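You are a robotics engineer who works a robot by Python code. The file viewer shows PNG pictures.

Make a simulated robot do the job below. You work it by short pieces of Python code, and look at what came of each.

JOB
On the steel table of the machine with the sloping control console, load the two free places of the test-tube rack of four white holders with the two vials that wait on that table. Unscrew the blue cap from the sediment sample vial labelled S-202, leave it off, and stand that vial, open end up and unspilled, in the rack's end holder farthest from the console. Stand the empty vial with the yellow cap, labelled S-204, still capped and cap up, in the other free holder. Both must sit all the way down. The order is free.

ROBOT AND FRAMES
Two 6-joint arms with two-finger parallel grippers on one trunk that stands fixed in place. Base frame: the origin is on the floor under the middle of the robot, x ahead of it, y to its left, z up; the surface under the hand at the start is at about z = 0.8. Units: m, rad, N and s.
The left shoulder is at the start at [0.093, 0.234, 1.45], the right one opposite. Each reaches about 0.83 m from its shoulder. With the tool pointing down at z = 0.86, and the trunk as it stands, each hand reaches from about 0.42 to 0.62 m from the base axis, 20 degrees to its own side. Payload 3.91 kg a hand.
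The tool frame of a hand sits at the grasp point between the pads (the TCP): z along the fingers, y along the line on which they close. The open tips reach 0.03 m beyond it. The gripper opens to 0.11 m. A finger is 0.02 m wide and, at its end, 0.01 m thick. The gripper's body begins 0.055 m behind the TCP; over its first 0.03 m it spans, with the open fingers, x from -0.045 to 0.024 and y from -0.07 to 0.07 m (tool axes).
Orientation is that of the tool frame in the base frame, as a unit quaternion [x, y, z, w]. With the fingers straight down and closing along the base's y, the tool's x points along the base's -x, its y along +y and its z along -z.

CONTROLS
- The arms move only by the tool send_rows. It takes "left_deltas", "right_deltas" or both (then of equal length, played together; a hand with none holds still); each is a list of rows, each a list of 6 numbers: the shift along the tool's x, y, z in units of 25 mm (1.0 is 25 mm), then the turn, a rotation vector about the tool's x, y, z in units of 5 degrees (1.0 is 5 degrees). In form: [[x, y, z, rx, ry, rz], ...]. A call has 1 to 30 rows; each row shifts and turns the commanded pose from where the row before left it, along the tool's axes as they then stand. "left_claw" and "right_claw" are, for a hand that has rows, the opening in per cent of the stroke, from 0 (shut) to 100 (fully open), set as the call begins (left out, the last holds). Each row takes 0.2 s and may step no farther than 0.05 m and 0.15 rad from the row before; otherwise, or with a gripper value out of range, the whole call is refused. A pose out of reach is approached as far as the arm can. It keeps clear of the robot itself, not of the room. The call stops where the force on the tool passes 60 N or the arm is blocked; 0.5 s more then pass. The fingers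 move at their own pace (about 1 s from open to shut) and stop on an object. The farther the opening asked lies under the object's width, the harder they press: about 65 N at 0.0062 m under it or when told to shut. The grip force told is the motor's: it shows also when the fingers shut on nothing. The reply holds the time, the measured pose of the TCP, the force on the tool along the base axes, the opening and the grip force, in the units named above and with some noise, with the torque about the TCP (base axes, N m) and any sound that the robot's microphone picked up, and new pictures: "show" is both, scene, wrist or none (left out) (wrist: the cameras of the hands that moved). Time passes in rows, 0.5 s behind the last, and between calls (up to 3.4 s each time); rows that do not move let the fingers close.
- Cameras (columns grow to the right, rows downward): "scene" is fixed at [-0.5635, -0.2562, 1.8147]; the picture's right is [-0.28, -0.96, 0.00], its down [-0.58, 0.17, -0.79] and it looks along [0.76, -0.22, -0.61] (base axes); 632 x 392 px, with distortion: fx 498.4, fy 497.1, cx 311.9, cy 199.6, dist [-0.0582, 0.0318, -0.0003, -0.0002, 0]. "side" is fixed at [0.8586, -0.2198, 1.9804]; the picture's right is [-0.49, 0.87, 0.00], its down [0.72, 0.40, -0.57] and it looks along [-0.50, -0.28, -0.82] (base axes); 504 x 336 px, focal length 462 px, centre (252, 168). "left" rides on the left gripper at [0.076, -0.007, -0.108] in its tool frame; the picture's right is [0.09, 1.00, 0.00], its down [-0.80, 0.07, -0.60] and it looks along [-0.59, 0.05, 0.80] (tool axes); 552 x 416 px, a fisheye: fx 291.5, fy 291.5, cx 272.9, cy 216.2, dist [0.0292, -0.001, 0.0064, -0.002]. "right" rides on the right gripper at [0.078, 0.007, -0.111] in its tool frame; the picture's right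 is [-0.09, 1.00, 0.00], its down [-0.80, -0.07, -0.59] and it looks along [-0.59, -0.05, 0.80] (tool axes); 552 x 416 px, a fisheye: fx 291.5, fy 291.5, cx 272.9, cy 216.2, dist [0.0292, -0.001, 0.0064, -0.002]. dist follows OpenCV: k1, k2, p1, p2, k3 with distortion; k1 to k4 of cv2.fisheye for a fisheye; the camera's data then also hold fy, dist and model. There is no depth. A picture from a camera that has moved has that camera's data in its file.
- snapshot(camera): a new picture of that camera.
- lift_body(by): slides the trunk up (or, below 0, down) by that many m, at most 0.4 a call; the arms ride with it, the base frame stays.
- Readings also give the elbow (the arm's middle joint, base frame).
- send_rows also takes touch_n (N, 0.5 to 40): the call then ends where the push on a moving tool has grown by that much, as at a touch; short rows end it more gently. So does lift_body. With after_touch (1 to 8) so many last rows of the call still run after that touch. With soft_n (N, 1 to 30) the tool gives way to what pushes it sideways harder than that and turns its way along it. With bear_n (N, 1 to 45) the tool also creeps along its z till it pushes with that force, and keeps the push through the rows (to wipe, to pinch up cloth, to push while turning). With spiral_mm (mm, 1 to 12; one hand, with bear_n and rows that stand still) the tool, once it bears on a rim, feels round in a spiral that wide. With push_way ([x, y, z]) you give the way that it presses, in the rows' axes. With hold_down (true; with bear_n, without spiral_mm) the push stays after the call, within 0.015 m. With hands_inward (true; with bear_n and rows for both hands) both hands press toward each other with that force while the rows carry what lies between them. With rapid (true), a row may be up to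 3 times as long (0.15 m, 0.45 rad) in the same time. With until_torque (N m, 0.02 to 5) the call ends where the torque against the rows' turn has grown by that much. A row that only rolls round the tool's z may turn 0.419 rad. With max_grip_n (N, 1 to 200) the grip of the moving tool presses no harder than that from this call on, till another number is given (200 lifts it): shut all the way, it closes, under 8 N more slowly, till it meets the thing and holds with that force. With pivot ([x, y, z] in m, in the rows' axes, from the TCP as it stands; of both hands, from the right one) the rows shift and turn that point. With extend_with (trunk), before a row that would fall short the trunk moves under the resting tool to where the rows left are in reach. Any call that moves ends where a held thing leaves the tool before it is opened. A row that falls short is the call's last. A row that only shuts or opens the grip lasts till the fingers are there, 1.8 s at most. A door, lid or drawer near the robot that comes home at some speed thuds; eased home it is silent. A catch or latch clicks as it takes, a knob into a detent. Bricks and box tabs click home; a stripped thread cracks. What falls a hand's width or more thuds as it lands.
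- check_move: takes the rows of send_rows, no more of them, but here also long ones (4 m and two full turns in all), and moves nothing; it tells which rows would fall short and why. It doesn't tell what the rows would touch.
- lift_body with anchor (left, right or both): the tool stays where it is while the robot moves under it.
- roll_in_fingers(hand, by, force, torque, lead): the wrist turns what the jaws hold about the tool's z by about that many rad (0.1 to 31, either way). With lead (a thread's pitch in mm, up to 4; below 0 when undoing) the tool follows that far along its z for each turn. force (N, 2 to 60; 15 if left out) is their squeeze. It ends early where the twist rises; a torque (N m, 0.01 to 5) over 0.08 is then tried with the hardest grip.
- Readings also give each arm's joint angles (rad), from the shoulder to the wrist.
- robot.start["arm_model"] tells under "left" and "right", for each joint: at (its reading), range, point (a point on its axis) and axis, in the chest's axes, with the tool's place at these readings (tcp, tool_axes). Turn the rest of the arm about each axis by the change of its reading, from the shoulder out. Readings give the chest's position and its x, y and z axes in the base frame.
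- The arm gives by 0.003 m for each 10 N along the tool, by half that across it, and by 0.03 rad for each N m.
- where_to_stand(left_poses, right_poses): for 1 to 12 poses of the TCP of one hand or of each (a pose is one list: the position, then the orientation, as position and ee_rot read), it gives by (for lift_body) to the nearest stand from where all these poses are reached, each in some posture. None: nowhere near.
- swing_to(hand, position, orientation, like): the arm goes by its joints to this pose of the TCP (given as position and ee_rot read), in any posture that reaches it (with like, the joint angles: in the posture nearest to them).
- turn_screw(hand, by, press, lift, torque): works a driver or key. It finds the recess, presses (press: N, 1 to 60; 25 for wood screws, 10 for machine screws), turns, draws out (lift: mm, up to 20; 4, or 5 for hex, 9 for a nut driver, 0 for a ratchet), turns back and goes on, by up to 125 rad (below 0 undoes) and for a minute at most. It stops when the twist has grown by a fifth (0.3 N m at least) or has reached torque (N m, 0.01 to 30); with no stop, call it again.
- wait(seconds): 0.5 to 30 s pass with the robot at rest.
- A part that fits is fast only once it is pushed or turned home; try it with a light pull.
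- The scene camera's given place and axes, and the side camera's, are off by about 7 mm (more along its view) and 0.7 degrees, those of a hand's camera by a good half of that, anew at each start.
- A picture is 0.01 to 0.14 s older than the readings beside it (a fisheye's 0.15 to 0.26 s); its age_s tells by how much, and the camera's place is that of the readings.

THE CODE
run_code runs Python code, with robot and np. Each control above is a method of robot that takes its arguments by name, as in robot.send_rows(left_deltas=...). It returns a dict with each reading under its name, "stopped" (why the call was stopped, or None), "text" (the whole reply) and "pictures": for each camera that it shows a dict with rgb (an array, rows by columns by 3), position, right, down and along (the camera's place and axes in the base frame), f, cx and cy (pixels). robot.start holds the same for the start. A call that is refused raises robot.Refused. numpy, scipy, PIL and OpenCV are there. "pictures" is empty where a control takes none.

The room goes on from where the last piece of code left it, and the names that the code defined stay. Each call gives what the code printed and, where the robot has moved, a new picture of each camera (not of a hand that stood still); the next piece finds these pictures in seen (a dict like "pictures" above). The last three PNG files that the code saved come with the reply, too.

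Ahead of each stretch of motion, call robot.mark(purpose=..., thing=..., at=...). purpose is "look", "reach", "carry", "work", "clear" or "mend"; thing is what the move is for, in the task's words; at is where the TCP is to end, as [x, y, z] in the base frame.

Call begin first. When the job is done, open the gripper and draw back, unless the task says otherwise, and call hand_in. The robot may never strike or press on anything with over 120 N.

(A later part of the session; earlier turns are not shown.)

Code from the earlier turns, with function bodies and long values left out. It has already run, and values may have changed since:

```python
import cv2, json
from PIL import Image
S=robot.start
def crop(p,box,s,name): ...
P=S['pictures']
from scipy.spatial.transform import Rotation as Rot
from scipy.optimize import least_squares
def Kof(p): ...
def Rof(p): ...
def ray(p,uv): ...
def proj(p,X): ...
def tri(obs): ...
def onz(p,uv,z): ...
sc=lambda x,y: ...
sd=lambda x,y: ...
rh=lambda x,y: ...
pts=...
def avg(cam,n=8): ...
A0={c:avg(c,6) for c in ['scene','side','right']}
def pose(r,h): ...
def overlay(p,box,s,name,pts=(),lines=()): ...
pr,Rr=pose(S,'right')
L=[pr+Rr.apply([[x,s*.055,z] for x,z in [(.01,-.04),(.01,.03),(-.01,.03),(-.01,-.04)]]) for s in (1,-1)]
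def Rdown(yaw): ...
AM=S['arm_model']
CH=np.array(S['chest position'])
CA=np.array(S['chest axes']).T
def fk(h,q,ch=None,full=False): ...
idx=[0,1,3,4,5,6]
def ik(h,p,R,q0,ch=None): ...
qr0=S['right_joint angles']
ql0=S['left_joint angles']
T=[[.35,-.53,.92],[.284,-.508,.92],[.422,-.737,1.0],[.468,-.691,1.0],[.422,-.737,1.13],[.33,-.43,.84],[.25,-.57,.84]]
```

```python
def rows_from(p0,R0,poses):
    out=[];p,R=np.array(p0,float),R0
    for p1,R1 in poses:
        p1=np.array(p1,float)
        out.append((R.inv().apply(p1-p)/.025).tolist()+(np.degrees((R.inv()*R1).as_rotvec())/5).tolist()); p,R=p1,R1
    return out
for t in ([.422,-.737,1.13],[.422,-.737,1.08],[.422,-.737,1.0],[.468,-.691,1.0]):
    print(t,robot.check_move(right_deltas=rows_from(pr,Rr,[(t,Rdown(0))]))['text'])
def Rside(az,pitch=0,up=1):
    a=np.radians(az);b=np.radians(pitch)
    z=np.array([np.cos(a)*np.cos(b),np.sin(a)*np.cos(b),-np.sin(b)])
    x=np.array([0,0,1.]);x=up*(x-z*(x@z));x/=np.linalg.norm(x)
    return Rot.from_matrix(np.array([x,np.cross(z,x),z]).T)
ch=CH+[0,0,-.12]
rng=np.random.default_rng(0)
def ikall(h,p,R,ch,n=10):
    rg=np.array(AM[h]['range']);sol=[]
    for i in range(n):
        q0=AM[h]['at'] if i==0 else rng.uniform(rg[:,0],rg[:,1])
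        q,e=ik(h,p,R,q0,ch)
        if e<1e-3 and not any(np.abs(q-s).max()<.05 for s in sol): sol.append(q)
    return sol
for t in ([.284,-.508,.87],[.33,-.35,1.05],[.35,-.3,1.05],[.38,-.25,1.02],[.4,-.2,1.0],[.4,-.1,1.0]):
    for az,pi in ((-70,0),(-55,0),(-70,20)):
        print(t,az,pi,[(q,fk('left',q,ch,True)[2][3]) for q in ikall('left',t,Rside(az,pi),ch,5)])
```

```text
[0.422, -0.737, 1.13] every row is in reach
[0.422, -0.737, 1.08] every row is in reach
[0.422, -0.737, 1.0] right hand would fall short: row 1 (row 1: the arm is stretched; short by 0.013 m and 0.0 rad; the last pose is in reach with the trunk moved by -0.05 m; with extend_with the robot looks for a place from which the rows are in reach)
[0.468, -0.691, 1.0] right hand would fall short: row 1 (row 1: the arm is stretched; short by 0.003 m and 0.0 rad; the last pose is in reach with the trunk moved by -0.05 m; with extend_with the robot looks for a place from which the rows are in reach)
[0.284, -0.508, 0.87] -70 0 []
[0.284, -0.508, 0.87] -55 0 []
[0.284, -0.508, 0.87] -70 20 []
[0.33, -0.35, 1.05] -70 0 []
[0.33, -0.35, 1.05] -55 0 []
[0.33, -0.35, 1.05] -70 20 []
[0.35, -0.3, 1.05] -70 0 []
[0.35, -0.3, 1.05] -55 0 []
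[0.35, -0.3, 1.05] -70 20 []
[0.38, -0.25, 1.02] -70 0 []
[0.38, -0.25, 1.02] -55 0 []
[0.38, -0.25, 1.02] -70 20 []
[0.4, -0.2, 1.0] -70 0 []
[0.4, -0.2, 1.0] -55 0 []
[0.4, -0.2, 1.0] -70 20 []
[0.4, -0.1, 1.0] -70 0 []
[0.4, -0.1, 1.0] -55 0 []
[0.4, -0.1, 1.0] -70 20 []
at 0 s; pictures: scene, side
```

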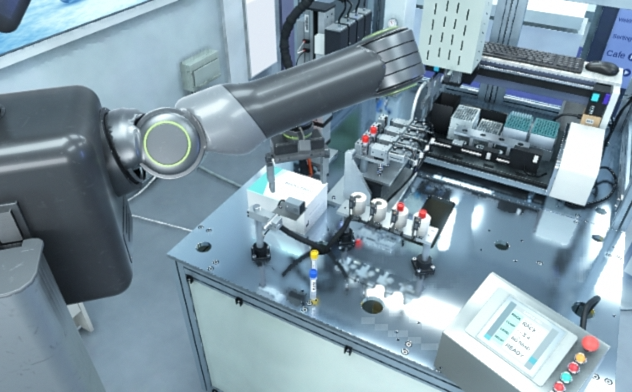

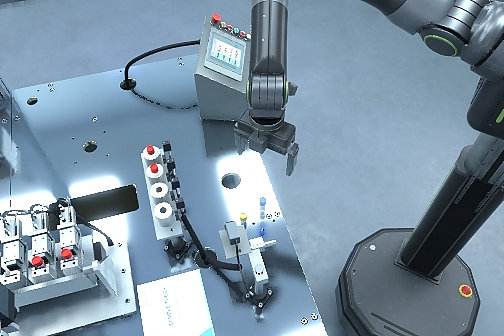

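```python
def margin(h,q):
    rg=np.array(AM[h]['range'])[idx];x=np.array(q)[idx];return np.minimum(x-rg[:,0],rg[:,1]-x).min()
ch=CH+[0,0,-.1]
for z in (.95,1.05,1.15):
  for x in (.33,.42):
    for y in (-.2,-.14,-.08,0):
        qr,e=ik('right',[x,y,z+.07],Rdown(0),[0,.3,0,1.5,.3,-1.4,0],ch)
        s=f'{x},{y},{z} R {qr} {e:.3f} |'
        for az in (-90,-70):
            for up in (1,):
                so=ikall('left',[x,y,z],Rside(az,0,up),ch,4)
                s+=f' az{az}: '+' '.join(str(np.round(q,2)) for q in so[:1])
        print(s)
```

```text
0.33,-0.2,0.95 R [-0.117 -0.401  0.     2.39  -0.51  -2.007 -0.394] 0.047 | az-90:  az-70: 
0.33,-0.14,0.95 R [-0.108 -0.401  0.     2.334 -0.345 -2.007 -0.288] 0.060 | az-90:  az-70: 
0.33,-0.08,0.95 R [-0.077 -0.401  0.     2.25  -0.184 -2.007 -0.173] 0.089 | az-90: [-0.17 -0.37  0.    1.55  1.19 -1.61  1.39] az-70: 
0.33,0,0.95 R [ 0.021 -0.401  0.     2.067  0.005 -2.007 -0.001] 0.131 | az-90: [-0.16 -0.16  0.    1.62  1.41 -1.62  1.46] az-70: [-0.36 -0.25  0.    1.75  1.39 -1.36  1.39]
0.42,-0.2,0.95 R [ 0.129 -0.315  0.     2.141 -0.493 -2.007 -0.23 ] 0.056 | az-90:  az-70: 
0.42,-0.14,0.95 R [ 0.165 -0.401  0.     2.069 -0.492 -2.007 -0.19 ] 0.043 | az-90: [ 0.15 -0.37  0.    1.2   1.23 -1.4   1.37] az-70: 
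0.42,-0.08,0.95 R [ 0.223 -0.401  0.     1.955 -0.347 -2.007 -0.06 ] 0.056 | az-90: [ 0.12 -0.26  0.    1.3   1.32 -1.47  1.42] az-70: [-0.09 -0.37  0.    1.48  1.26 -1.22  1.39]
0.42,0,0.95 R [ 0.358 -0.401  0.     1.721 -0.156 -2.007  0.142] 0.086 | az-90: [ 0.1  -0.09  0.    1.37  1.49 -1.53  1.47] az-70: [-0.09 -0.17  0.    1.55  1.44 -1.24  1.46]
0.33,-0.2,1.05 R [ 0.222  0.761  0.     2.513  1.362 -2.007  1.027] 0.085 | az-90:  az-70: 
0.33,-0.14,1.05 R [ 0.223  0.598  0.     2.513  1.317 -2.007  1.025] 0.119 | az-90:  az-70: 
0.33,-0.08,1.05 R [-0.072 -0.401  0.     2.487 -0.079 -2.007 -0.177] 0.142 | az-90:  az-70: 
0.33,0,1.05 R [ 0.025 -0.401  0.     2.314  0.147 -2.007  0.033] 0.175 | az-90: [-0.17 -0.22  0.    1.96  1.38 -1.69  1.8 ] az-70: [-0.38 -0.37  0.    2.1   1.24 -1.5   1.7 ]
0.42,-0.2,1.05 R [ 0.317  0.597  0.     2.289  1.123 -2.007  0.782] 0.095 | az-90:  az-70: 
0.42,-0.14,1.05 R [ 0.31   0.385  0.     2.275  0.984 -2.007  0.719] 0.122 | az-90:  az-70: 
0.42,-0.08,1.05 R [ 0.287 -0.401  0.     2.131 -0.322 -2.007 -0.088] 0.113 | az-90: [ 0.1  -0.34  0.    1.65  1.23 -1.57  1.74] az-70: 
0.42,0,1.05 R [ 0.419 -0.401  0.     1.903 -0.083 -2.007  0.161] 0.133 | az-90: [ 0.1  -0.11  0.    1.71  1.45 -1.56  1.81] az-70: [-0.09 -0.23  0.    1.9   1.28 -1.33  1.8 ]
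0.33,-0.2,1.15 R [ 0.614  0.949  0.     2.513  1.841 -2.007  1.403] 0.079 | az-90:  az-70: 
0.33,-0.14,1.15 R [ 0.66   0.782  0.     2.513  1.838 -2.007  1.51 ] 0.112 | az-90:  az-70: 
0.33,-0.08,1.15 R [ 0.691  0.616  0.     2.513  1.807 -2.007  1.598] 0.145 | az-90:  az-70: 
0.33,0,1.15 R [ 0.709  0.409  0.     2.513  1.728 -2.007  1.668] 0.192 | az-90: [-0.06 -0.26  0.    2.23  1.37 -1.74  2.16] az-70: 
0.42,-0.2,1.15 R [ 0.589  0.835  0.     2.345  1.553 -2.007  1.138] 0.098 | az-90:  az-70: 
0.42,-0.14,1.15 R [ 0.612  0.677  0.     2.36   1.518 -2.007  1.207] 0.126 | az-90:  az-70: 
0.42,-0.08,1.15 R [ 0.622  0.496  0.     2.335  1.443 -2.007  1.22 ] 0.155 | az-90:  az-70: 
0.42,0,1.15 R [ 0.558 -0.401  0.     2.007 -0.014 -2.007  0.244] 0.178 | az-90: [ 0.2  -0.11  0.    1.96  1.44 -1.57  2.15] az-70: [ 0.01 -0.27  0.    2.16  1.15 -1.42  2.15]
at 0 s; pictures: none, as the robot has not moved
```

```python
ch=CH
for z in (.8,.86,.92,.98):
  for x in (.33,.40,.47,.54):
    for y in (-.17,-.13,-.09):
        qr,e=ik('right',[x,y,z+.07],Rdown(0),[0,0,0,1.5,0,-1.6,0],ch)
        s=f'{x},{y},{z} R {np.round(qr,2)} {e:.3f} |'
        for az in (-90,-110):
            q,e=ik('left',[x,y,z],Rside(az),[0.1,-.26,0,1.3,1.3,-1.5,1.4],ch)
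            s+=f' az{az}: {np.round(q,2)} {e:.3f}'
        print(s)
```

```text
074 az-110: [ 0.51 -0.23  0.    0.12  1.35 -1.19  0.65] 0.096
0.4,-0.09,0.8 R [ 0.05 -0.34  0.    1.38 -0.34 -1.44  0.08] 0.000 | az-90: [ 0.43 -0.18  0.    0.12  1.63 -1.14  0.53] 0.067 az-110: [ 0.51 -0.17  0.    0.12  1.36 -1.26  0.63] 0.089
0.47,-0.17,0.8 R [ 0.25 -0.09  0.    1.21 -0.08 -1.46  0.09] 0.000 | az-90: [ 0.53 -0.28  0.    0.12  1.63 -0.93  0.62] 0.107 az-110: [ 0.59 -0.26  0.    0.12  1.37 -1.06  0.73] 0.132
0.47,-0.13,0.8 R [ 0.27 -0.17  0.    1.18 -0.16 -1.44  0.13] 0.000 | az-90: [ 0.52 -0.22  0.    0.12  1.64 -1.    0.61] 0.098 az-110: [ 0.59 -0.21  0.    0.12  1.38 -1.13  0.71] 0.123
0.47,-0.09,0.8 R [ 0.29 -0.25  0.    1.12 -0.23 -1.41  0.18] 0.000 | az-90: [ 0.51 -0.17  0.    0.12  1.65 -1.07  0.61] 0.091 az-110: [ 0.58 -0.15  0.    0.12  1.39 -1.2   0.7 ] 0.116
0.54,-0.17,0.8 R [ 0.5  -0.04  0.    0.86 -0.01 -1.34  0.14] 0.000 | az-90: [ 0.61 -0.26  0.    0.12  1.64 -0.86  0.7 ] 0.136 az-110: [ 0.67 -0.24  0.    0.12  1.4  -1.    0.79] 0.162
0.54,-0.13,0.8 R [ 0.52 -0.11  0.    0.81 -0.06 -1.32  0.19] 0.000 | az-90: [ 0.6  -0.21  0.    0.12  1.65 -0.92  0.69] 0.127 az-110: [ 0.66 -0.19  0.    0.12  1.4  -1.06  0.78] 0.154
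0.54,-0.09,0.8 R [ 0.56 -0.17  0.    0.73 -0.11 -1.28  0.25] 0.000 | az-90: [ 0.59 -0.16  0.    0.12  1.66 -0.99  0.69] 0.120 az-110: [ 0.65 -0.14  0.    0.12  1.41 -1.13  0.76] 0.147
0.33,-0.17,0.86 R [-0.18 -0.27  0.    1.86 -0.27 -1.67 -0.12] 0.000 | az-90: [ 0.38 -0.31  0.    0.12  1.62 -1.16  0.47] 0.022 az-110: [ 0.47 -0.31  0.    0.12  1.34 -1.28  0.63] 0.043
0.33,-0.13,0.86 R [-0.19 -0.4   0.    1.82 -0.39 -1.62 -0.14] 0.002 | az-90: [ 0.37 -0.25  0.    0.12  1.63 -1.25  0.47] 0.013 az-110: [ 0.47 -0.25  0.    0.12  1.35 -1.36  0.61] 0.034
0.33,-0.09,0.86 R [-0.14 -0.4   0.    1.75 -0.32 -1.65 -0.1 ] 0.026 | az-90: [ 0.37 -0.19  0.    0.12  1.63 -1.34  0.46] 0.006 az-110: [ 0.46 -0.19  0.    0.12  1.35 -1.44  0.59] 0.027
0.4,-0.17,0.86 R [ 0.03 -0.18  0.    1.67 -0.19 -1.7  -0.01] 0.000 | az-90: [ 0.48 -0.3   0.    0.12  1.64 -1.1   0.56] 0.043 az-110: [ 0.57 -0.28  0.    0.12  1.37 -1.23  0.7 ] 0.068
0.4,-0.13,0.86 R [ 0.03 -0.3   0.    1.64 -0.3  -1.67 -0.01] 0.000 | az-90: [ 0.48 -0.24  0.    0.12  1.65 -1.18  0.56] 0.034 az-110: [ 0.56 -0.23  0.    0.12  1.38 -1.31  0.69] 0.059
0.4,-0.09,0.86 R [ 0.03 -0.4   0.    1.59 -0.4  -1.62  0.  ] 0.000 | az-90: [ 0.47 -0.18  0.    0.12  1.65 -1.27  0.56] 0.027 az-110: [ 0.55 -0.17  0.    0.12  1.39 -1.39  0.67] 0.052
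0.47,-0.17,0.86 R [ 0.24 -0.11  0.    1.44 -0.1  -1.67  0.07] 0.000 | az-90: [ 0.58 -0.28  0.    0.12  1.65 -1.02  0.65] 0.069 az-110: [ 0.65 -0.26  0.    0.12  1.4  -1.17  0.77] 0.096
0.47,-0.13,0.86 R [ 0.25 -0.2   0.    1.4  -0.19 -1.65  0.1 ] 0.000 | az-90: [ 0.57 -0.22  0.    0.12  1.66 -1.11  0.65] 0.060 az-110: [ 0.64 -0.21  0.    0.12  1.41 -1.25  0.76] 0.088
0.47,-0.09,0.86 R [ 0.27 -0.29  0.    1.35 -0.27 -1.62  0.13] 0.000 | az-90: [ 0.56 -0.16  0.    0.12  1.67 -1.18  0.65] 0.053 az-110: [ 0.63 -0.15  0.    0.12  1.41 -1.32  0.74] 0.081
0.54,-0.17,0.86 R [ 0.46 -0.05  0.    1.13 -0.02 -1.58  0.13] 0.000 | az-90: [ 0.66 -0.26  0.    0.12  1.66 -0.94  0.74] 0.099 az-110: [ 0.72 -0.24  0.    0.12  1.43 -1.1   0.84] 0.128
0.54,-0.13,0.86 R [ 0.48 -0.12  0.    1.1  -0.08 -1.56  0.17] 0.000 | az-90: [ 0.65 -0.2   0.    0.12  1.67 -1.02  0.73] 0.090 az-110: [ 0.71 -0.19  0.    0.12  1.43 -1.17  0.82] 0.119
0.54,-0.09,0.86 R [ 0.51 -0.19  0.    1.04 -0.14 -1.53  0.22] 0.000 | az-90: [ 0.64 -0.15  0.    0.12  1.68 -1.09  0.73] 0.083 az-110: [ 0.7  -0.13  0.    0.12  1.44 -1.24  0.81] 0.113
0.33,-0.17,0.92 R [-0.16 -0.32  0.    2.04 -0.33 -1.87 -0.19] 0.000 | az-90: [ 0.14 -0.36  0.    0.65  1.38 -1.26  0.82] 0.000 az-110: [ 0.53 -0.32  0.    0.12  1.37 -1.39  0.67] 0.007
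0.33,-0.13,0.92 R [-0.14 -0.4   0.    1.99 -0.37 -1.85 -0.19] 0.014 | az-90: [ 0.08 -0.3   0.    0.78  1.37 -1.34  0.88] 0.000 az-110: [ 0.42 -0.26  0.    0.33  1.32 -1.51  0.76] 0.000
0.33,-0.09,0.92 R [-0.09 -0.4   0.    1.92 -0.3  -1.89 -0.13] 0.039 | az-90: [ 0.04 -0.24  0.    0.88  1.39 -1.41  0.93] 0.000 az-110: [ 0.31 -0.21  0.    0.54  1.29 -1.6   0.86] 0.000
0.4,-0.17,0.92 R [ 0.06 -0.21  0.    1.85 -0.22 -1.9  -0.04] 0.000 | az-90: [ 0.53 -0.3   0.    0.12  1.66 -1.21  0.61] 0.006 az-110: [ 0.62 -0.29  0.    0.12  1.4  -1.34  0.75] 0.033
0.4,-0.13,0.92 R [ 0.06 -0.34  0.    1.81 -0.36 -1.85 -0.07] 0.000 | az-90: [ 0.41 -0.25  0.    0.35  1.57 -1.29  0.74] 0.000 az-110: [ 0.62 -0.23  0.    0.12  1.41 -1.43  0.74] 0.024
0.4,-0.09,0.92 R [ 0.08 -0.4   0.    1.75 -0.38 -1.84 -0.04] 0.012 | az-90: [ 0.32 -0.19  0.    0.54  1.53 -1.36  0.84] 0.000 az-110: [ 0.61 -0.17  0.    0.12  1.42 -1.51  0.72] 0.017
0.47,-0.17,0.92 R [ 0.26 -0.12  0.    1.62 -0.11 -1.87  0.06] 0.000 | az-90: [ 0.63 -0.28  0.    0.12  1.67 -1.13  0.7 ] 0.033 az-110: [ 0.71 -0.26  0.    0.12  1.43 -1.28  0.82] 0.063
0.47,-0.13,0.92 R [ 0.27 -0.22  0.    1.58 -0.22 -1.84  0.07] 0.000 | az-90: [ 0.62 -0.22  0.    0.12  1.68 -1.21  0.7 ] 0.024 az-110: [ 0.7  -0.21  0.    0.12  1.44 -1.36  0.81] 0.054
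0.47,-0.09,0.92 R [ 0.28 -0.32  0.    1.53 -0.31 -1.81  0.08] 0.000 | az-90: [ 0.61 -0.16  0.    0.12  1.69 -1.3   0.69] 0.017 az-110: [ 0.69 -0.15  0.    0.12  1.45 -1.44  0.79] 0.047
0.54,-0.17,0.92 R [ 0.46 -0.05  0.    1.33 -0.02 -1.78  0.13] 0.000 | az-90: [ 0.71 -0.26  0.    0.12  1.68 -1.04  0.78] 0.064 az-110: [ 0.78 -0.24  0.    0.12  1.46 -1.2   0.89] 0.096
0.54,-0.13,0.92 R [ 0.48 -0.13  0.    1.3  -0.09 -1.76  0.16] 0.000 | az-90: [ 0.71 -0.2   0.    0.12  1.69 -1.12  0.78] 0.056 az-110: [ 0.77 -0.18  0.    0.12  1.47 -1.27  0.87] 0.087
0.54,-0.09,0.92 R [ 0.5  -0.21  0.    1.24 -0.16 -1.74  0.19] 0.000 | az-90: [ 0.7  -0.14  0.    0.12  1.7  -1.2   0.78] 0.049 az-110: [ 0.76 -0.13  0.    0.12  1.47 -1.35  0.86] 0.081
0.33,-0.17,0.98 R [-0.11 -0.4   0.    2.2  -0.45 -2.01 -0.29] 0.007 | az-90: [ 0.03 -0.4   0.    0.98  1.25 -1.39  1.04] 0.015 az-110: [ 0.22 -0.38  0.    0.81  1.15 -1.57  1.08] 0.000
0.33,-0.13,0.98 R [-0.1  -0.4   0.    2.15 -0.36 -2.01 -0.23] 0.026 | az-90: [-0.07 -0.38  0.    1.17  1.21 -1.44  1.13] 0.000 az-110: [ 0.17 -0.33  0.    0.93  1.17 -1.65  1.13] 0.000
0.33,-0.09,0.98 R [-0.07 -0.4   0.    2.08 -0.27 -2.01 -0.16] 0.051 | az-90: [-0.09 -0.31  0.    1.24  1.27 -1.49  1.17] 0.000 az-110: [ 0.13 -0.27  0.    1.01  1.22 -1.72  1.16] 0.000
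0.4,-0.17,0.98 R [ 0.08 -0.27  0.    2.01 -0.33 -2.01 -0.12] 0.015 | az-90: [ 0.23 -0.36  0.    0.83  1.33 -1.28  1.07] 0.000 az-110: [ 0.68 -0.3   0.    0.14  1.43 -1.45  0.82] 0.000
0.4,-0.13,0.98 R [ 0.1  -0.4   0.    1.96 -0.45 -2.01 -0.14] 0.005 | az-90: [ 0.18 -0.31  0.    0.93  1.34 -1.35  1.12] 0.000 az-110: [ 0.48 -0.26  0.    0.52  1.34 -1.56  1.01] 0.000
0.4,-0.09,0.98 R [ 0.14 -0.4   0.    1.89 -0.37 -2.01 -0.07] 0.022 | az-90: [ 0.14 -0.24  0.    1.01  1.38 -1.41  1.16] 0.000 az-110: [ 0.41 -0.2   0.    0.66  1.34 -1.64  1.07] 0.000
0.47,-0.17,0.98 R [ 0.29 -0.13  0.    1.77 -0.14 -2.01  0.05] 0.011 | az-90: [ 0.64 -0.28  0.    0.23  1.64 -1.22  0.82] 0.000 az-110: [ 0.77 -0.27  0.    0.12  1.47 -1.38  0.88] 0.031
0.47,-0.13,0.98 R [ 0.31 -0.25  0.    1.73 -0.25 -2.01  0.04] 0.005 | az-90: [ 0.48 -0.24  0.    0.53  1.54 -1.29  0.99] 0.000 az-110: [ 0.76 -0.21  0.    0.12  1.47 -1.46  0.86] 0.023
0.47,-0.09,0.98 R [ 0.33 -0.35  0.    1.68 -0.35 -1.99  0.05] 0.000 | az-90: [ 0.42 -0.18  0.    0.66  1.53 -1.35  1.06] 0.000 az-110: [ 0.75 -0.15  0.    0.12  1.48 -1.55  0.85] 0.015
0.54,-0.17,0.98 R [ 0.5  -0.04  0.    1.48 -0.01 -1.97  0.14] 0.000 | az-90: [ 0.78 -0.25  0.    0.12  1.7  -1.13  0.84] 0.032 az-110: [ 0.84 -0.24  0.    0.12  1.49 -1.29  0.94] 0.066
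0.54,-0.13,0.98 R [ 0.52 -0.13  0.    1.45 -0.09 -1.95  0.15] 0.000 | az-90: [ 0.77 -0.19  0.    0.12  1.71 -1.22  0.83] 0.023 az-110: [ 0.83 -0.18  0.    0.12  1.5  -1.38  0.93] 0.057
0.54,-0.09,0.98 R [ 0.54 -0.22  0.    1.4  -0.17 -1.92  0.18] 0.000 | az-90: [ 0.76 -0.13  0.    0.12  1.72 -1.3   0.83] 0.016 az-110: [ 0.83 -0.12  0.    0.12  1.5  -1.45  0.91] 0.051
at 0 s; pictures: none, as the robot has not moved
```

```python
for k,o in {'plateA':[sc(333,350),rh(940,608)],'plateB':[sc(213,308),rh(1092,715),sd(647,660)],'plateC':[sc(372,310),sd(497,555)],
 'scanA':[sc(352,282),sd(574,505),rh(862,748)],'scanB':[sc(372,259),sd(523,516)],
 'box1':[sc(378,295),sd(395,746),rh(857,780)],'box2':[sc(487,168),sd(86,826),rh(692,935)],
 'blockend':[sc(88,305),sd(738,795),rh(1250,775)]}.items(): print(k,*tri(o))
for z in (1.0,1.04,1.08,1.12,1.2):
    print('z rel',z)
    for x in (.25,.3,.35,.4,.45,.5):
        s=''
        for y in np.arange(-.1,-.71,-.05):
            e=min(ik('right',[x,y,z],Rdown(0),q0,CH)[1] for q0 in ([0,0,0,1.5,0,-1.6,0],qr0))
            s+=' o ' if e<5e-4 else f'{e/.2*57.3:2.0f} '
        print(f'{x:.2f}',s)
crop(A0['side'],(130,130,200,250),9,'a.png')
crop(A0['scene'],(330,180,450,280),11,'b.png')
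```

```text
plateA [ 0.405 -0.496  0.985] [[0.7, 0.0], [1.4, 0.4]]
plateB [ 0.461 -0.447  0.979] [[1.5, 0.7], [0.1, 2.8], [1.6, 0.4]]
plateC [ 0.448 -0.535  0.974] [[2.6, -1.1], [2.6, 1.7]]
scanA [ 0.427 -0.516  1.017] [[1.6, -2.5], [-2.3, -0.2], [8.3, -7.2]]
scanB [ 0.44  -0.528  1.013] [[0.7, -0.3], [0.8, 0.5]]
box1 [ 0.534 -0.552  0.908] [[-0.5, 0.6], [0.1, -0.3], [-0.9, 1.0]]
box2 [ 0.64  -0.659  0.905] [[1.4, 0.7], [0.9, 0.2], [1.1, 2.0]]
blockend [ 0.496 -0.382  0.97 ] [[0.4, -0.1], [0.5, 0.2], [-0.0, 0.0]]
z rel 1.0
0.25 17  7  o  o  o  o  o  o  o  o  o  o  o 
0.30 13  3  o  o  o  o  o  o  o  o  o  o  o 
0.35  8  o  o  o  o  o  o  o  o  o  o  o  o 
0.40  2  o  o  o  o  o  o  o  o  o  o  o  o 
0.45  o  o  o  o  o  o  o  o  o  o  o  o  0 
0.50  o  o  o  o  o  o  o  o  o  o  o  o  7 
z rel 1.04
0.25 18  8  o  3  o  o  o  o  o  o  o  o  o 
0.30 15  5  2  5  2  o  o  o  o  o  o  o  o 
0.35 10  1  4  5  2  o  o  o  o  o  o  o  o 
0.40  4  2  4  5  2  o  o  o  o  o  o  o  o 
0.45  o  1  3  3  0  o  o  o  o  o  o  o  o 
0.50  o  o  o  o  o  o  o  o  o  o  o  o  4 
z rel 1.08
0.25 22 12  5  9  4  o  o  o  o  o  o  o  o 
0.30 19 10  7 11  6  o  o  o  o  o  o  o  o 
0.35 15  8  9 12  7  1  o  o  o  o  o  o  o 
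0.40  9  7 10 11  7  2  o  o  o  o  o  o  o 
0.45  4  8 10  9  6  2  o  o  o  o  o  o  o 
0.50  4  6  7  6  4  0  o  o  o  o  o  o  1 
z rel 1.12
0.25 26 18 14 14  6  o  o  o  2  4  4  2  o 
0.30 24 17 13 15  7  0  o  o  o  o  o  o  o 
0.35 21 15 14 16  9  3  o  o  o  o  o  o  o 
0.40 16 13 15 16 10  5  o  o  o  o  o  o  o 
0.45 11 13 16 15 11  6  1  o  o  o  o  o  o 
0.50 10 12 14 12  9  5  1  o  o  o  o  o  o 
z rel 1.2
0.25 41 35 27 19 12  4  4 10 15 17 17 14 10 
0.30 37 32 24 16  7  o  o  2  6  9  8  6  2 
0.35 34 30 25 17 10  4  o  o  o  o  o  o  o 
0.40 30 27 26 20 13  7  2  o  o  o  o  o  o 
0.45 25 24 26 21 16 10  5  1  o  o  o  o  o 
0.50 21 23 25 21 17 12  8  4  o  o  o  o  o
at 0 s; pictures: a.png, b.png
```

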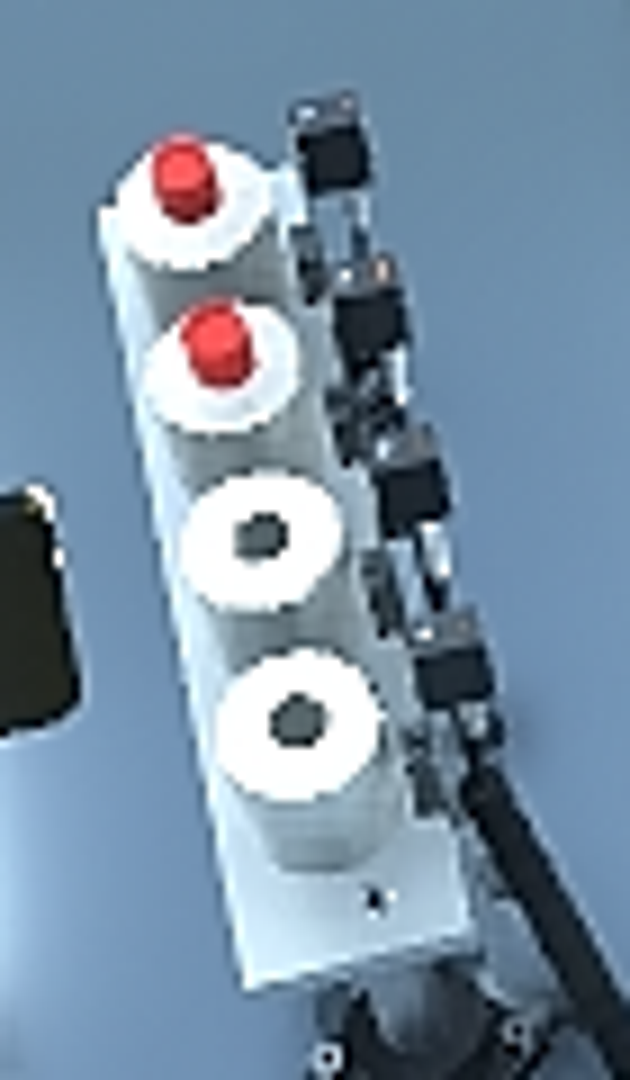

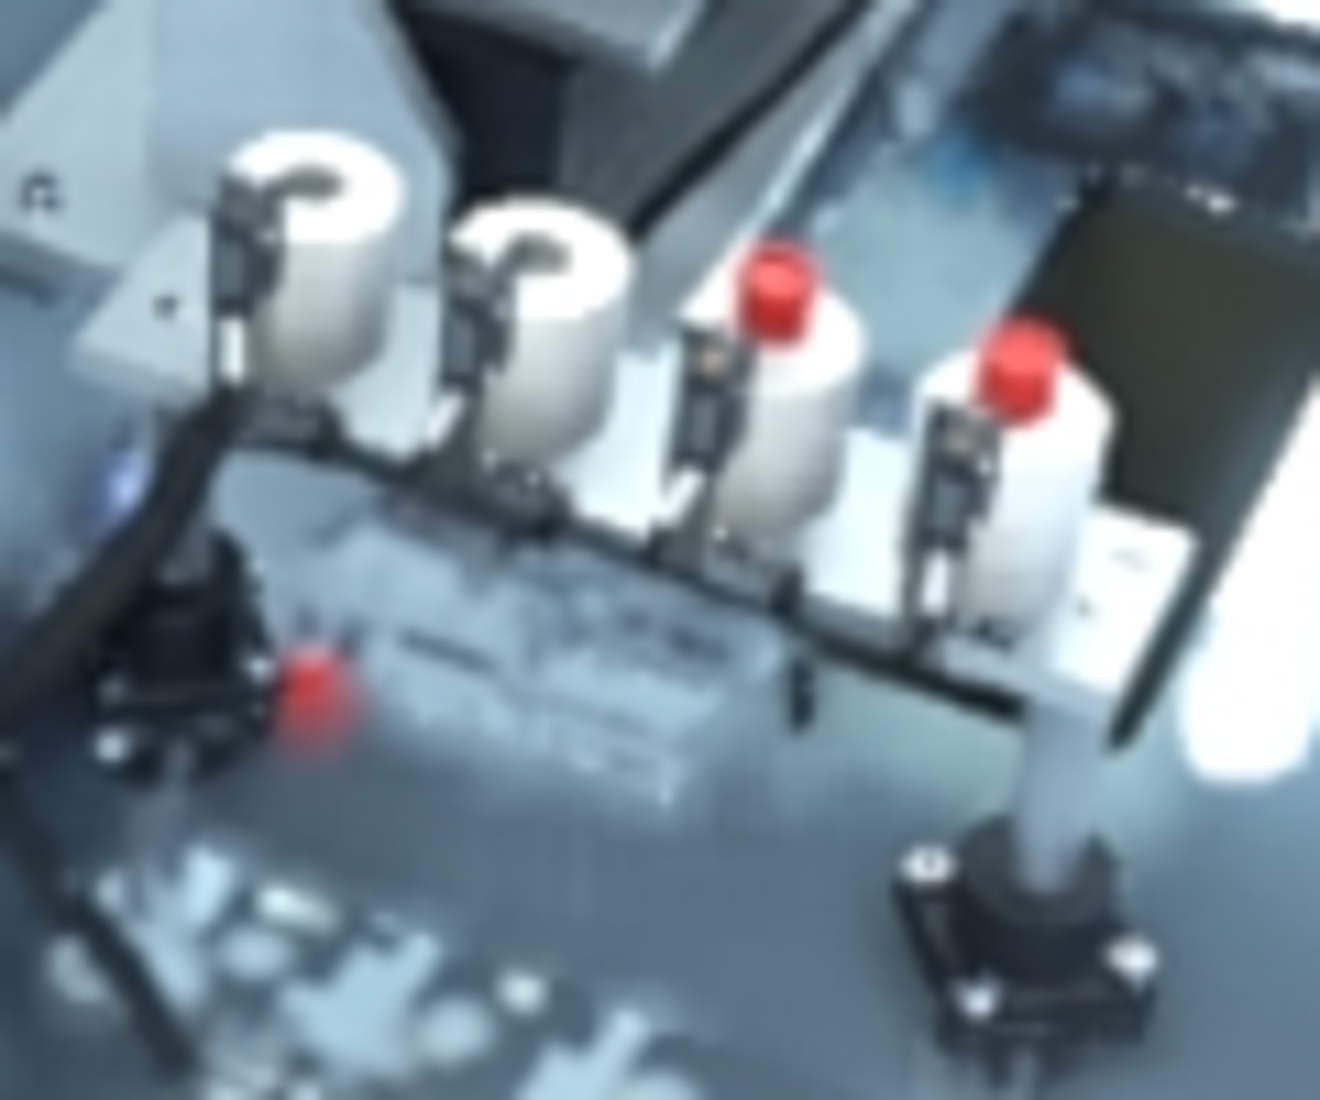

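```python
from scipy.spatial.transform import Slerp
np.set_printoptions(precision=4,suppress=True,linewidth=160)
last=S
def path(p0,R0,wps,step=.03,astep=.11,n=None,rad=.04):
    Ps=[np.array(p0,float)]+[np.array(w[0],float) for w in wps]; Rs=[R0]+[w[1] for w in wps]
    d=[max(np.linalg.norm(Ps[i+1]-Ps[i])/step,(Rs[i].inv()*Rs[i+1]).magnitude()/astep,1e-6) for i in range(len(wps))]
    s=np.r_[0,np.cumsum(d)]; sl=Slerp(s,Rot.concatenate(Rs))
    if n is None: n=max(1,int(np.ceil(s[-1]*1.25)))
    u=np.arange(1,n+1)/n; u=(.6*u+.4*(1-np.cos(np.pi*u))/2)*s[-1]; u[-1]=s[-1]
    lin=lambda t:np.array([np.interp(t,s,[p[k] for p in Ps]) for k in range(3)])
    out=[]
    for t in u:
        w=min(rad/step,t,s[-1]-t)
        out.append((np.mean([lin(t+a*w) for a in np.linspace(-1,1,9)],0),sl(t)))
    return out
def rep(r,hs=('right',)):
    print('t',r['time'],'stopped',r['stopped'])
    for h in hs:
        print(h,r[h+'_position'],'z-axis',Rot.from_quat(r[h+'_ee_rot']).apply([0,0,1]),'F',r[h+'_ft_force'],'T',r[h+'_torque'],'w',r[h+'_width'],'g',r[h+'_grip_force'],'q',r[h+'_joint angles'])
def go(h,wps,claw=None,step=.03,astep=.11,n=None,rad=.04,check=True,**kw):
    global last
    p0,R0=pose(last,h); rows=rows_from(p0,R0,path(p0,R0,wps,step,astep,n,rad))
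    if check:
        t=robot.check_move(**{h+'_deltas':rows})['text']
        if 'every row' not in t: print('NOT MOVED',t); return None
    a={h+'_deltas':rows}
    if claw is not None: a[h+'_claw']=claw
    last=robot.send_rows(**a,**kw); rep(last,(h,)); return last
V=[]
def view(cam='right',n=5):
    L=[robot.snapshot(camera=cam) for _ in range(n)]
    Lp=[l['pictures'][cam] for l in L]
    p=dict(Lp[-1]);p['rgb']=np.mean([l['rgb'] for l in Lp[1:]],0).round().astype(np.uint8)
    for k in ['position','right','down','along']: p[k]=np.mean([l[k] for l in Lp[1:]],0)
    p['read']=last; p['cam']=cam; V.append(p); return p
A0['right']['read']=S;A0['right']['cam']='right';V.append(A0['right'])
robot.mark(purpose='reach',thing='empty vial with the yellow cap, S-204',at=[.35,-.53,.925])
last=robot.lift_body(by=-.07); rep(last,('right','left'))
view()
go('right',[([.348,-.531,.985],Rdown(25))],claw=42)
view()
print(robot.snapshot(camera='right')['text'])
crop(V[1],(0,0,400,300),3.5,'a.png');crop(V[2],(80,0,480,300),3.5,'b.png')
```

```text
t 1.4 stopped None
right [0.3218, -0.4858, 1.1065] z-axis [-0.002  0.002 -1.   ] F [-0.6, 0.1, -0.7] T [0.03, 0.01, 0.02] w 0.11 g 0.0 q [-0.515, 1.827, 0.0, 2.091, 1.55, -0.998, 0.463]
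left [0.6404, 0.2348, 1.0421] z-axis [-0.002  0.002 -1.   ] F [0.4, 0.0, -0.4] T [0.03, 0.0, -0.02] w 0.11 g 0.0 q [0.81, 0.18, 0.0, 1.131, 0.213, -1.92, 0.126]
t 3.6 stopped None
right [0.3441, -0.5313, 0.9882] z-axis [-0.0035 -0.0028 -1.    ] F [-0.2, -0.6, 0.0] T [-0.01, -0.01, -0.01] w 0.0458 g 0.0 q [-0.192, 1.105, 0.0, 1.759, 1.082, -1.471, -0.312]
taken
at 4 s; pictures: scene, right, left, side, a.png, b.png
```

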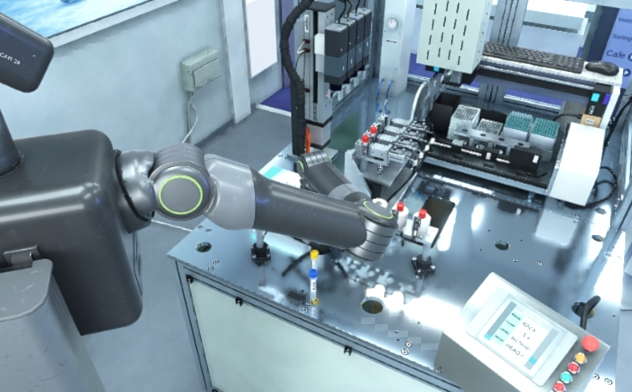

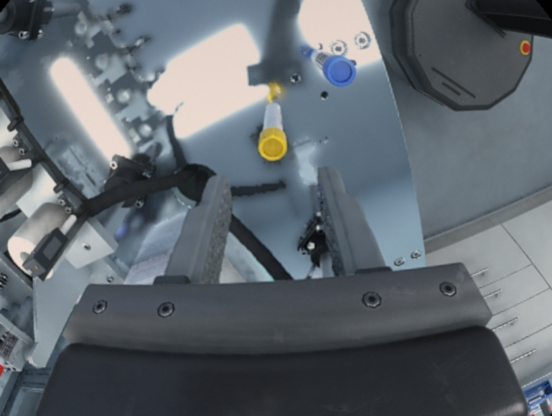

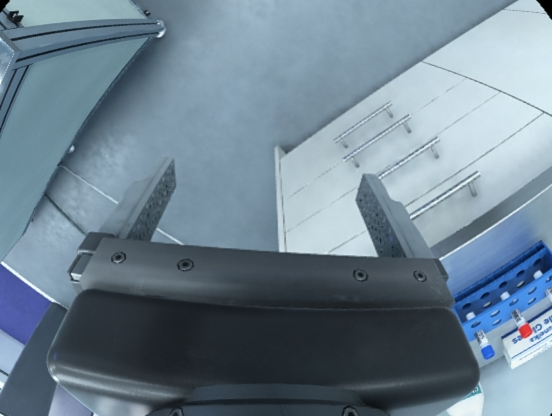

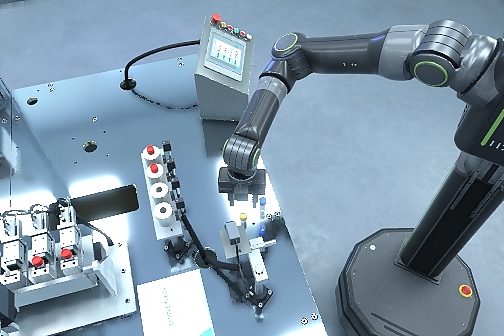

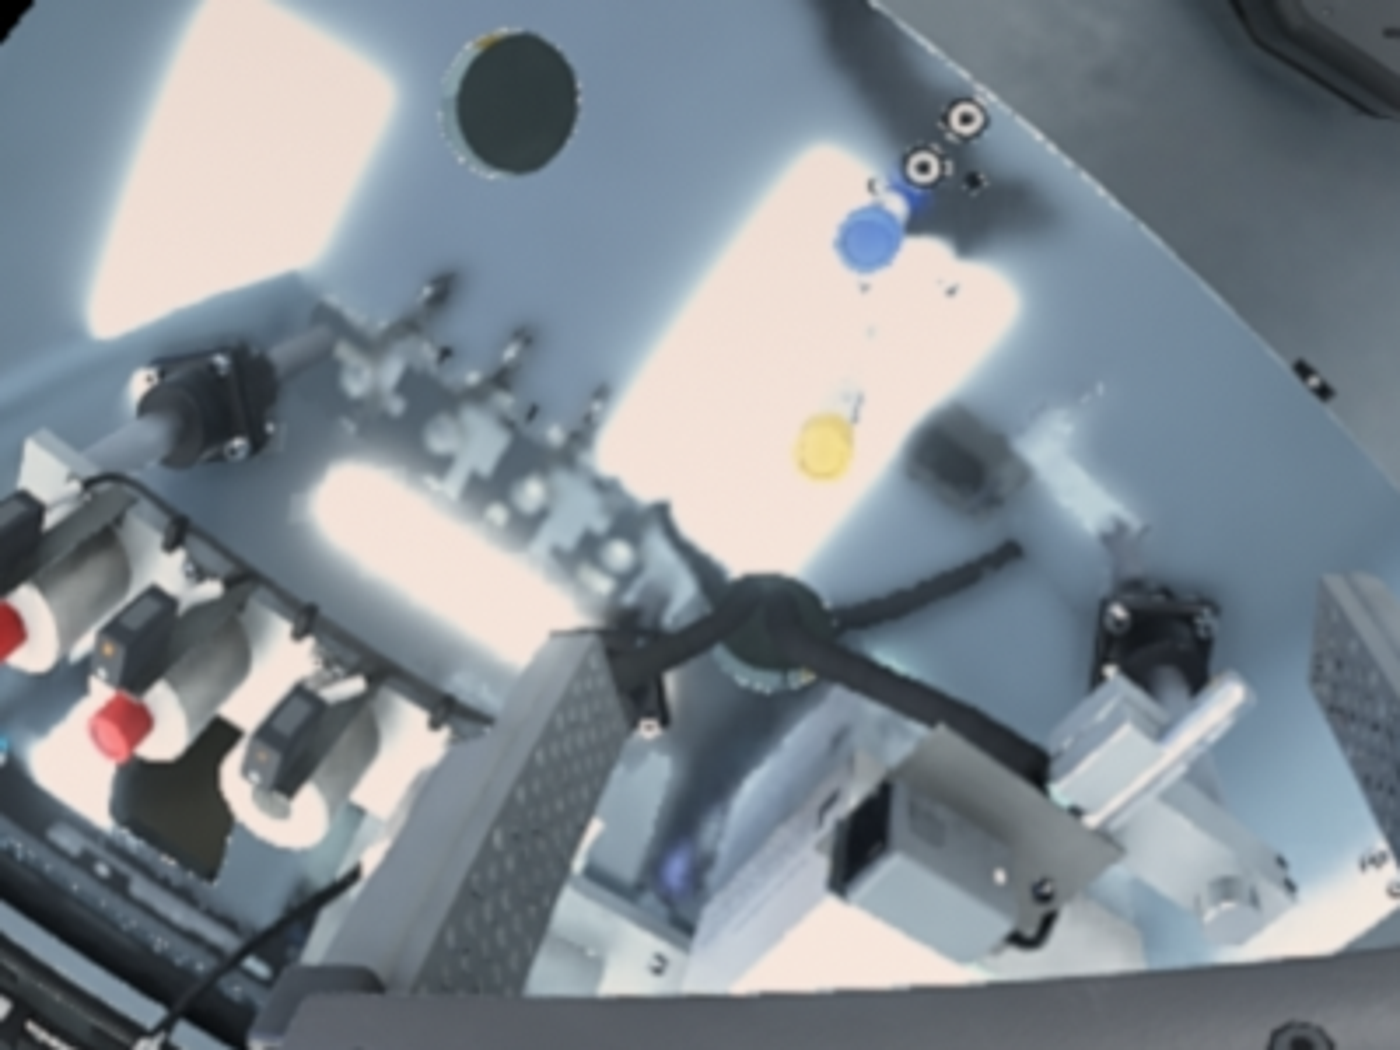

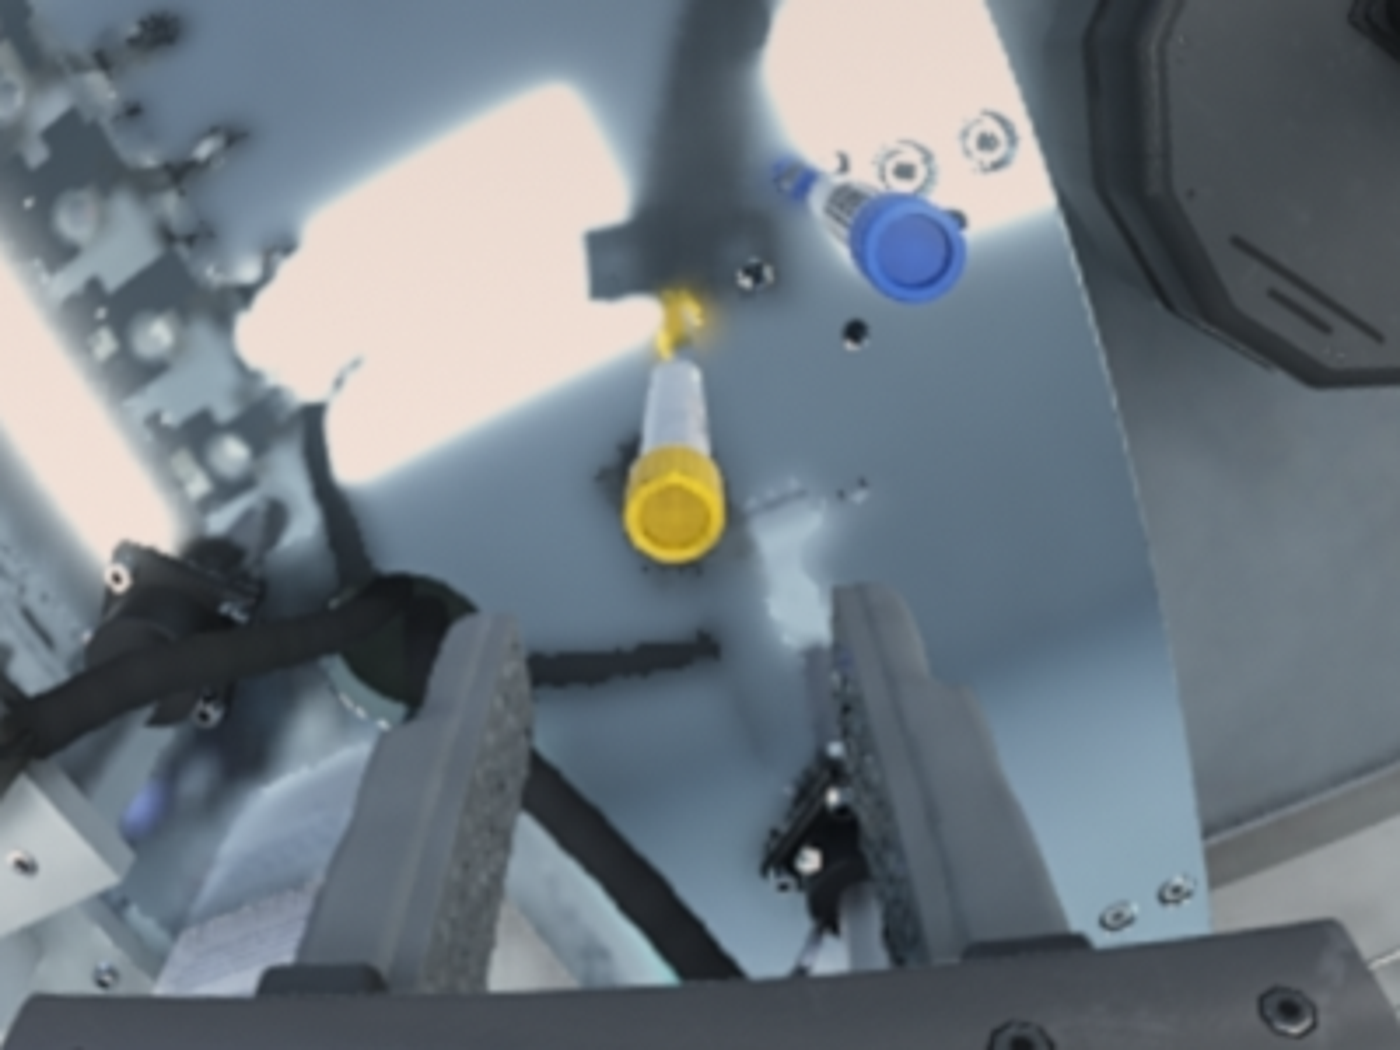

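```python
EX={}
for h in ('right','left'):
    p0,R0=pose(S,h); EX[h]=(R0.inv().apply(P[h]['position']-p0), R0.inv()*Rot.from_matrix(Rof(P[h]).T)); print(h,EX[h][0],EX[h][1].as_matrix().T)
def tcp_of(p):
    h=p['cam'];R=Rot.from_matrix(Rof(p).T)*EX[h][1].inv(); return p['position']-R.apply(EX[h][0]),R
for v in V: print(tcp_of(v)[0],v['read']['right_position'],tcp_of(v)[1].as_quat(),v['read']['right_ee_rot'])
s=robot.snapshot(camera='right');print(s.keys(),s['pictures']['right']['position'],V[2]['position'])
print(last['text'])
crop(V[2],(240,20,380,180),8,'a.png')
crop(V[1],(220,15,310,150),9,'b.png')
crop(V[0],(215,15,305,130),9,'c.png')
```

```text
right [ 0.0761  0.0068 -0.1111] [[-0.089   0.996   0.0015]
 [-0.8004 -0.0706 -0.5952]
 [-0.5928 -0.0541  0.8035]]
left [ 0.0756 -0.007  -0.1089] [[ 0.0878  0.9961  0.0009]
 [-0.7997  0.071  -0.5962]
 [-0.594   0.0517  0.8028]]
[ 0.3205 -0.4848  1.1767] [0.3205, -0.4848, 1.1767] [-0.001  1.     0.001 -0.001] [-0.001, 1.0, 0.001, -0.001]
[ 0.3196 -0.4847  1.1073] [0.3218, -0.4858, 1.1065] [-0.0001  1.      0.0003 -0.0016] [-0.001, 1.0, 0.001, -0.001]
[ 0.3413 -0.5334  0.9879] [0.3441, -0.5313, 0.9882] [-0.2154  0.9765 -0.0003 -0.0029] [-0.215, 0.977, -0.001, -0.002]
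dict_keys(['stopped', 'text', 'taken', 'pictures']) [ 0.27   -0.5591  1.0995] [ 0.27   -0.5591  1.0995]
time: 3.6
left_position: [0.6412, 0.2331, 1.0425]
left_ee_rot: [0.0, 1.0, 0.001, -0.001]
left_ft_force: [0.2, 0.0, 0.6]
left_torque: [0.01, -0.01, -0.02]
left_width: 0.11
left_grip_force: 0.0
left_joint angles: [0.81, 0.18, 0.0, 1.129, 0.213, -1.916, 0.126]
left_elbow: [0.3586, 0.269, 1.1531]
right_position: [0.3441, -0.5313, 0.9882]
right_ee_rot: [-0.215, 0.977, -0.001, -0.002]
right_ft_force: [-0.2, -0.6, 0.0]
right_torque: [-0.01, -0.01, -0.01]
right_width: 0.0458
right_grip_force: 0.0
right_joint angles: [-0.192, 1.105, 0.0, 1.759, 1.082, -1.471, -0.312]
right_elbow: [0.0549, -0.5471, 1.2182]
right joints allow a turn about the tool's z of: [3.316, -2.618]
trunk travel left (down, up): [-0.87, 0.07]
chest position: [0.0055, -0.0026, 1.3748]
chest axes: [[1.0, 0.0, -0.0037], [0.0, 1.0, 0.0017], [0.0037, -0.0017, 1.0]]
at 4 s; pictures: a.png, b.png, c.png
```

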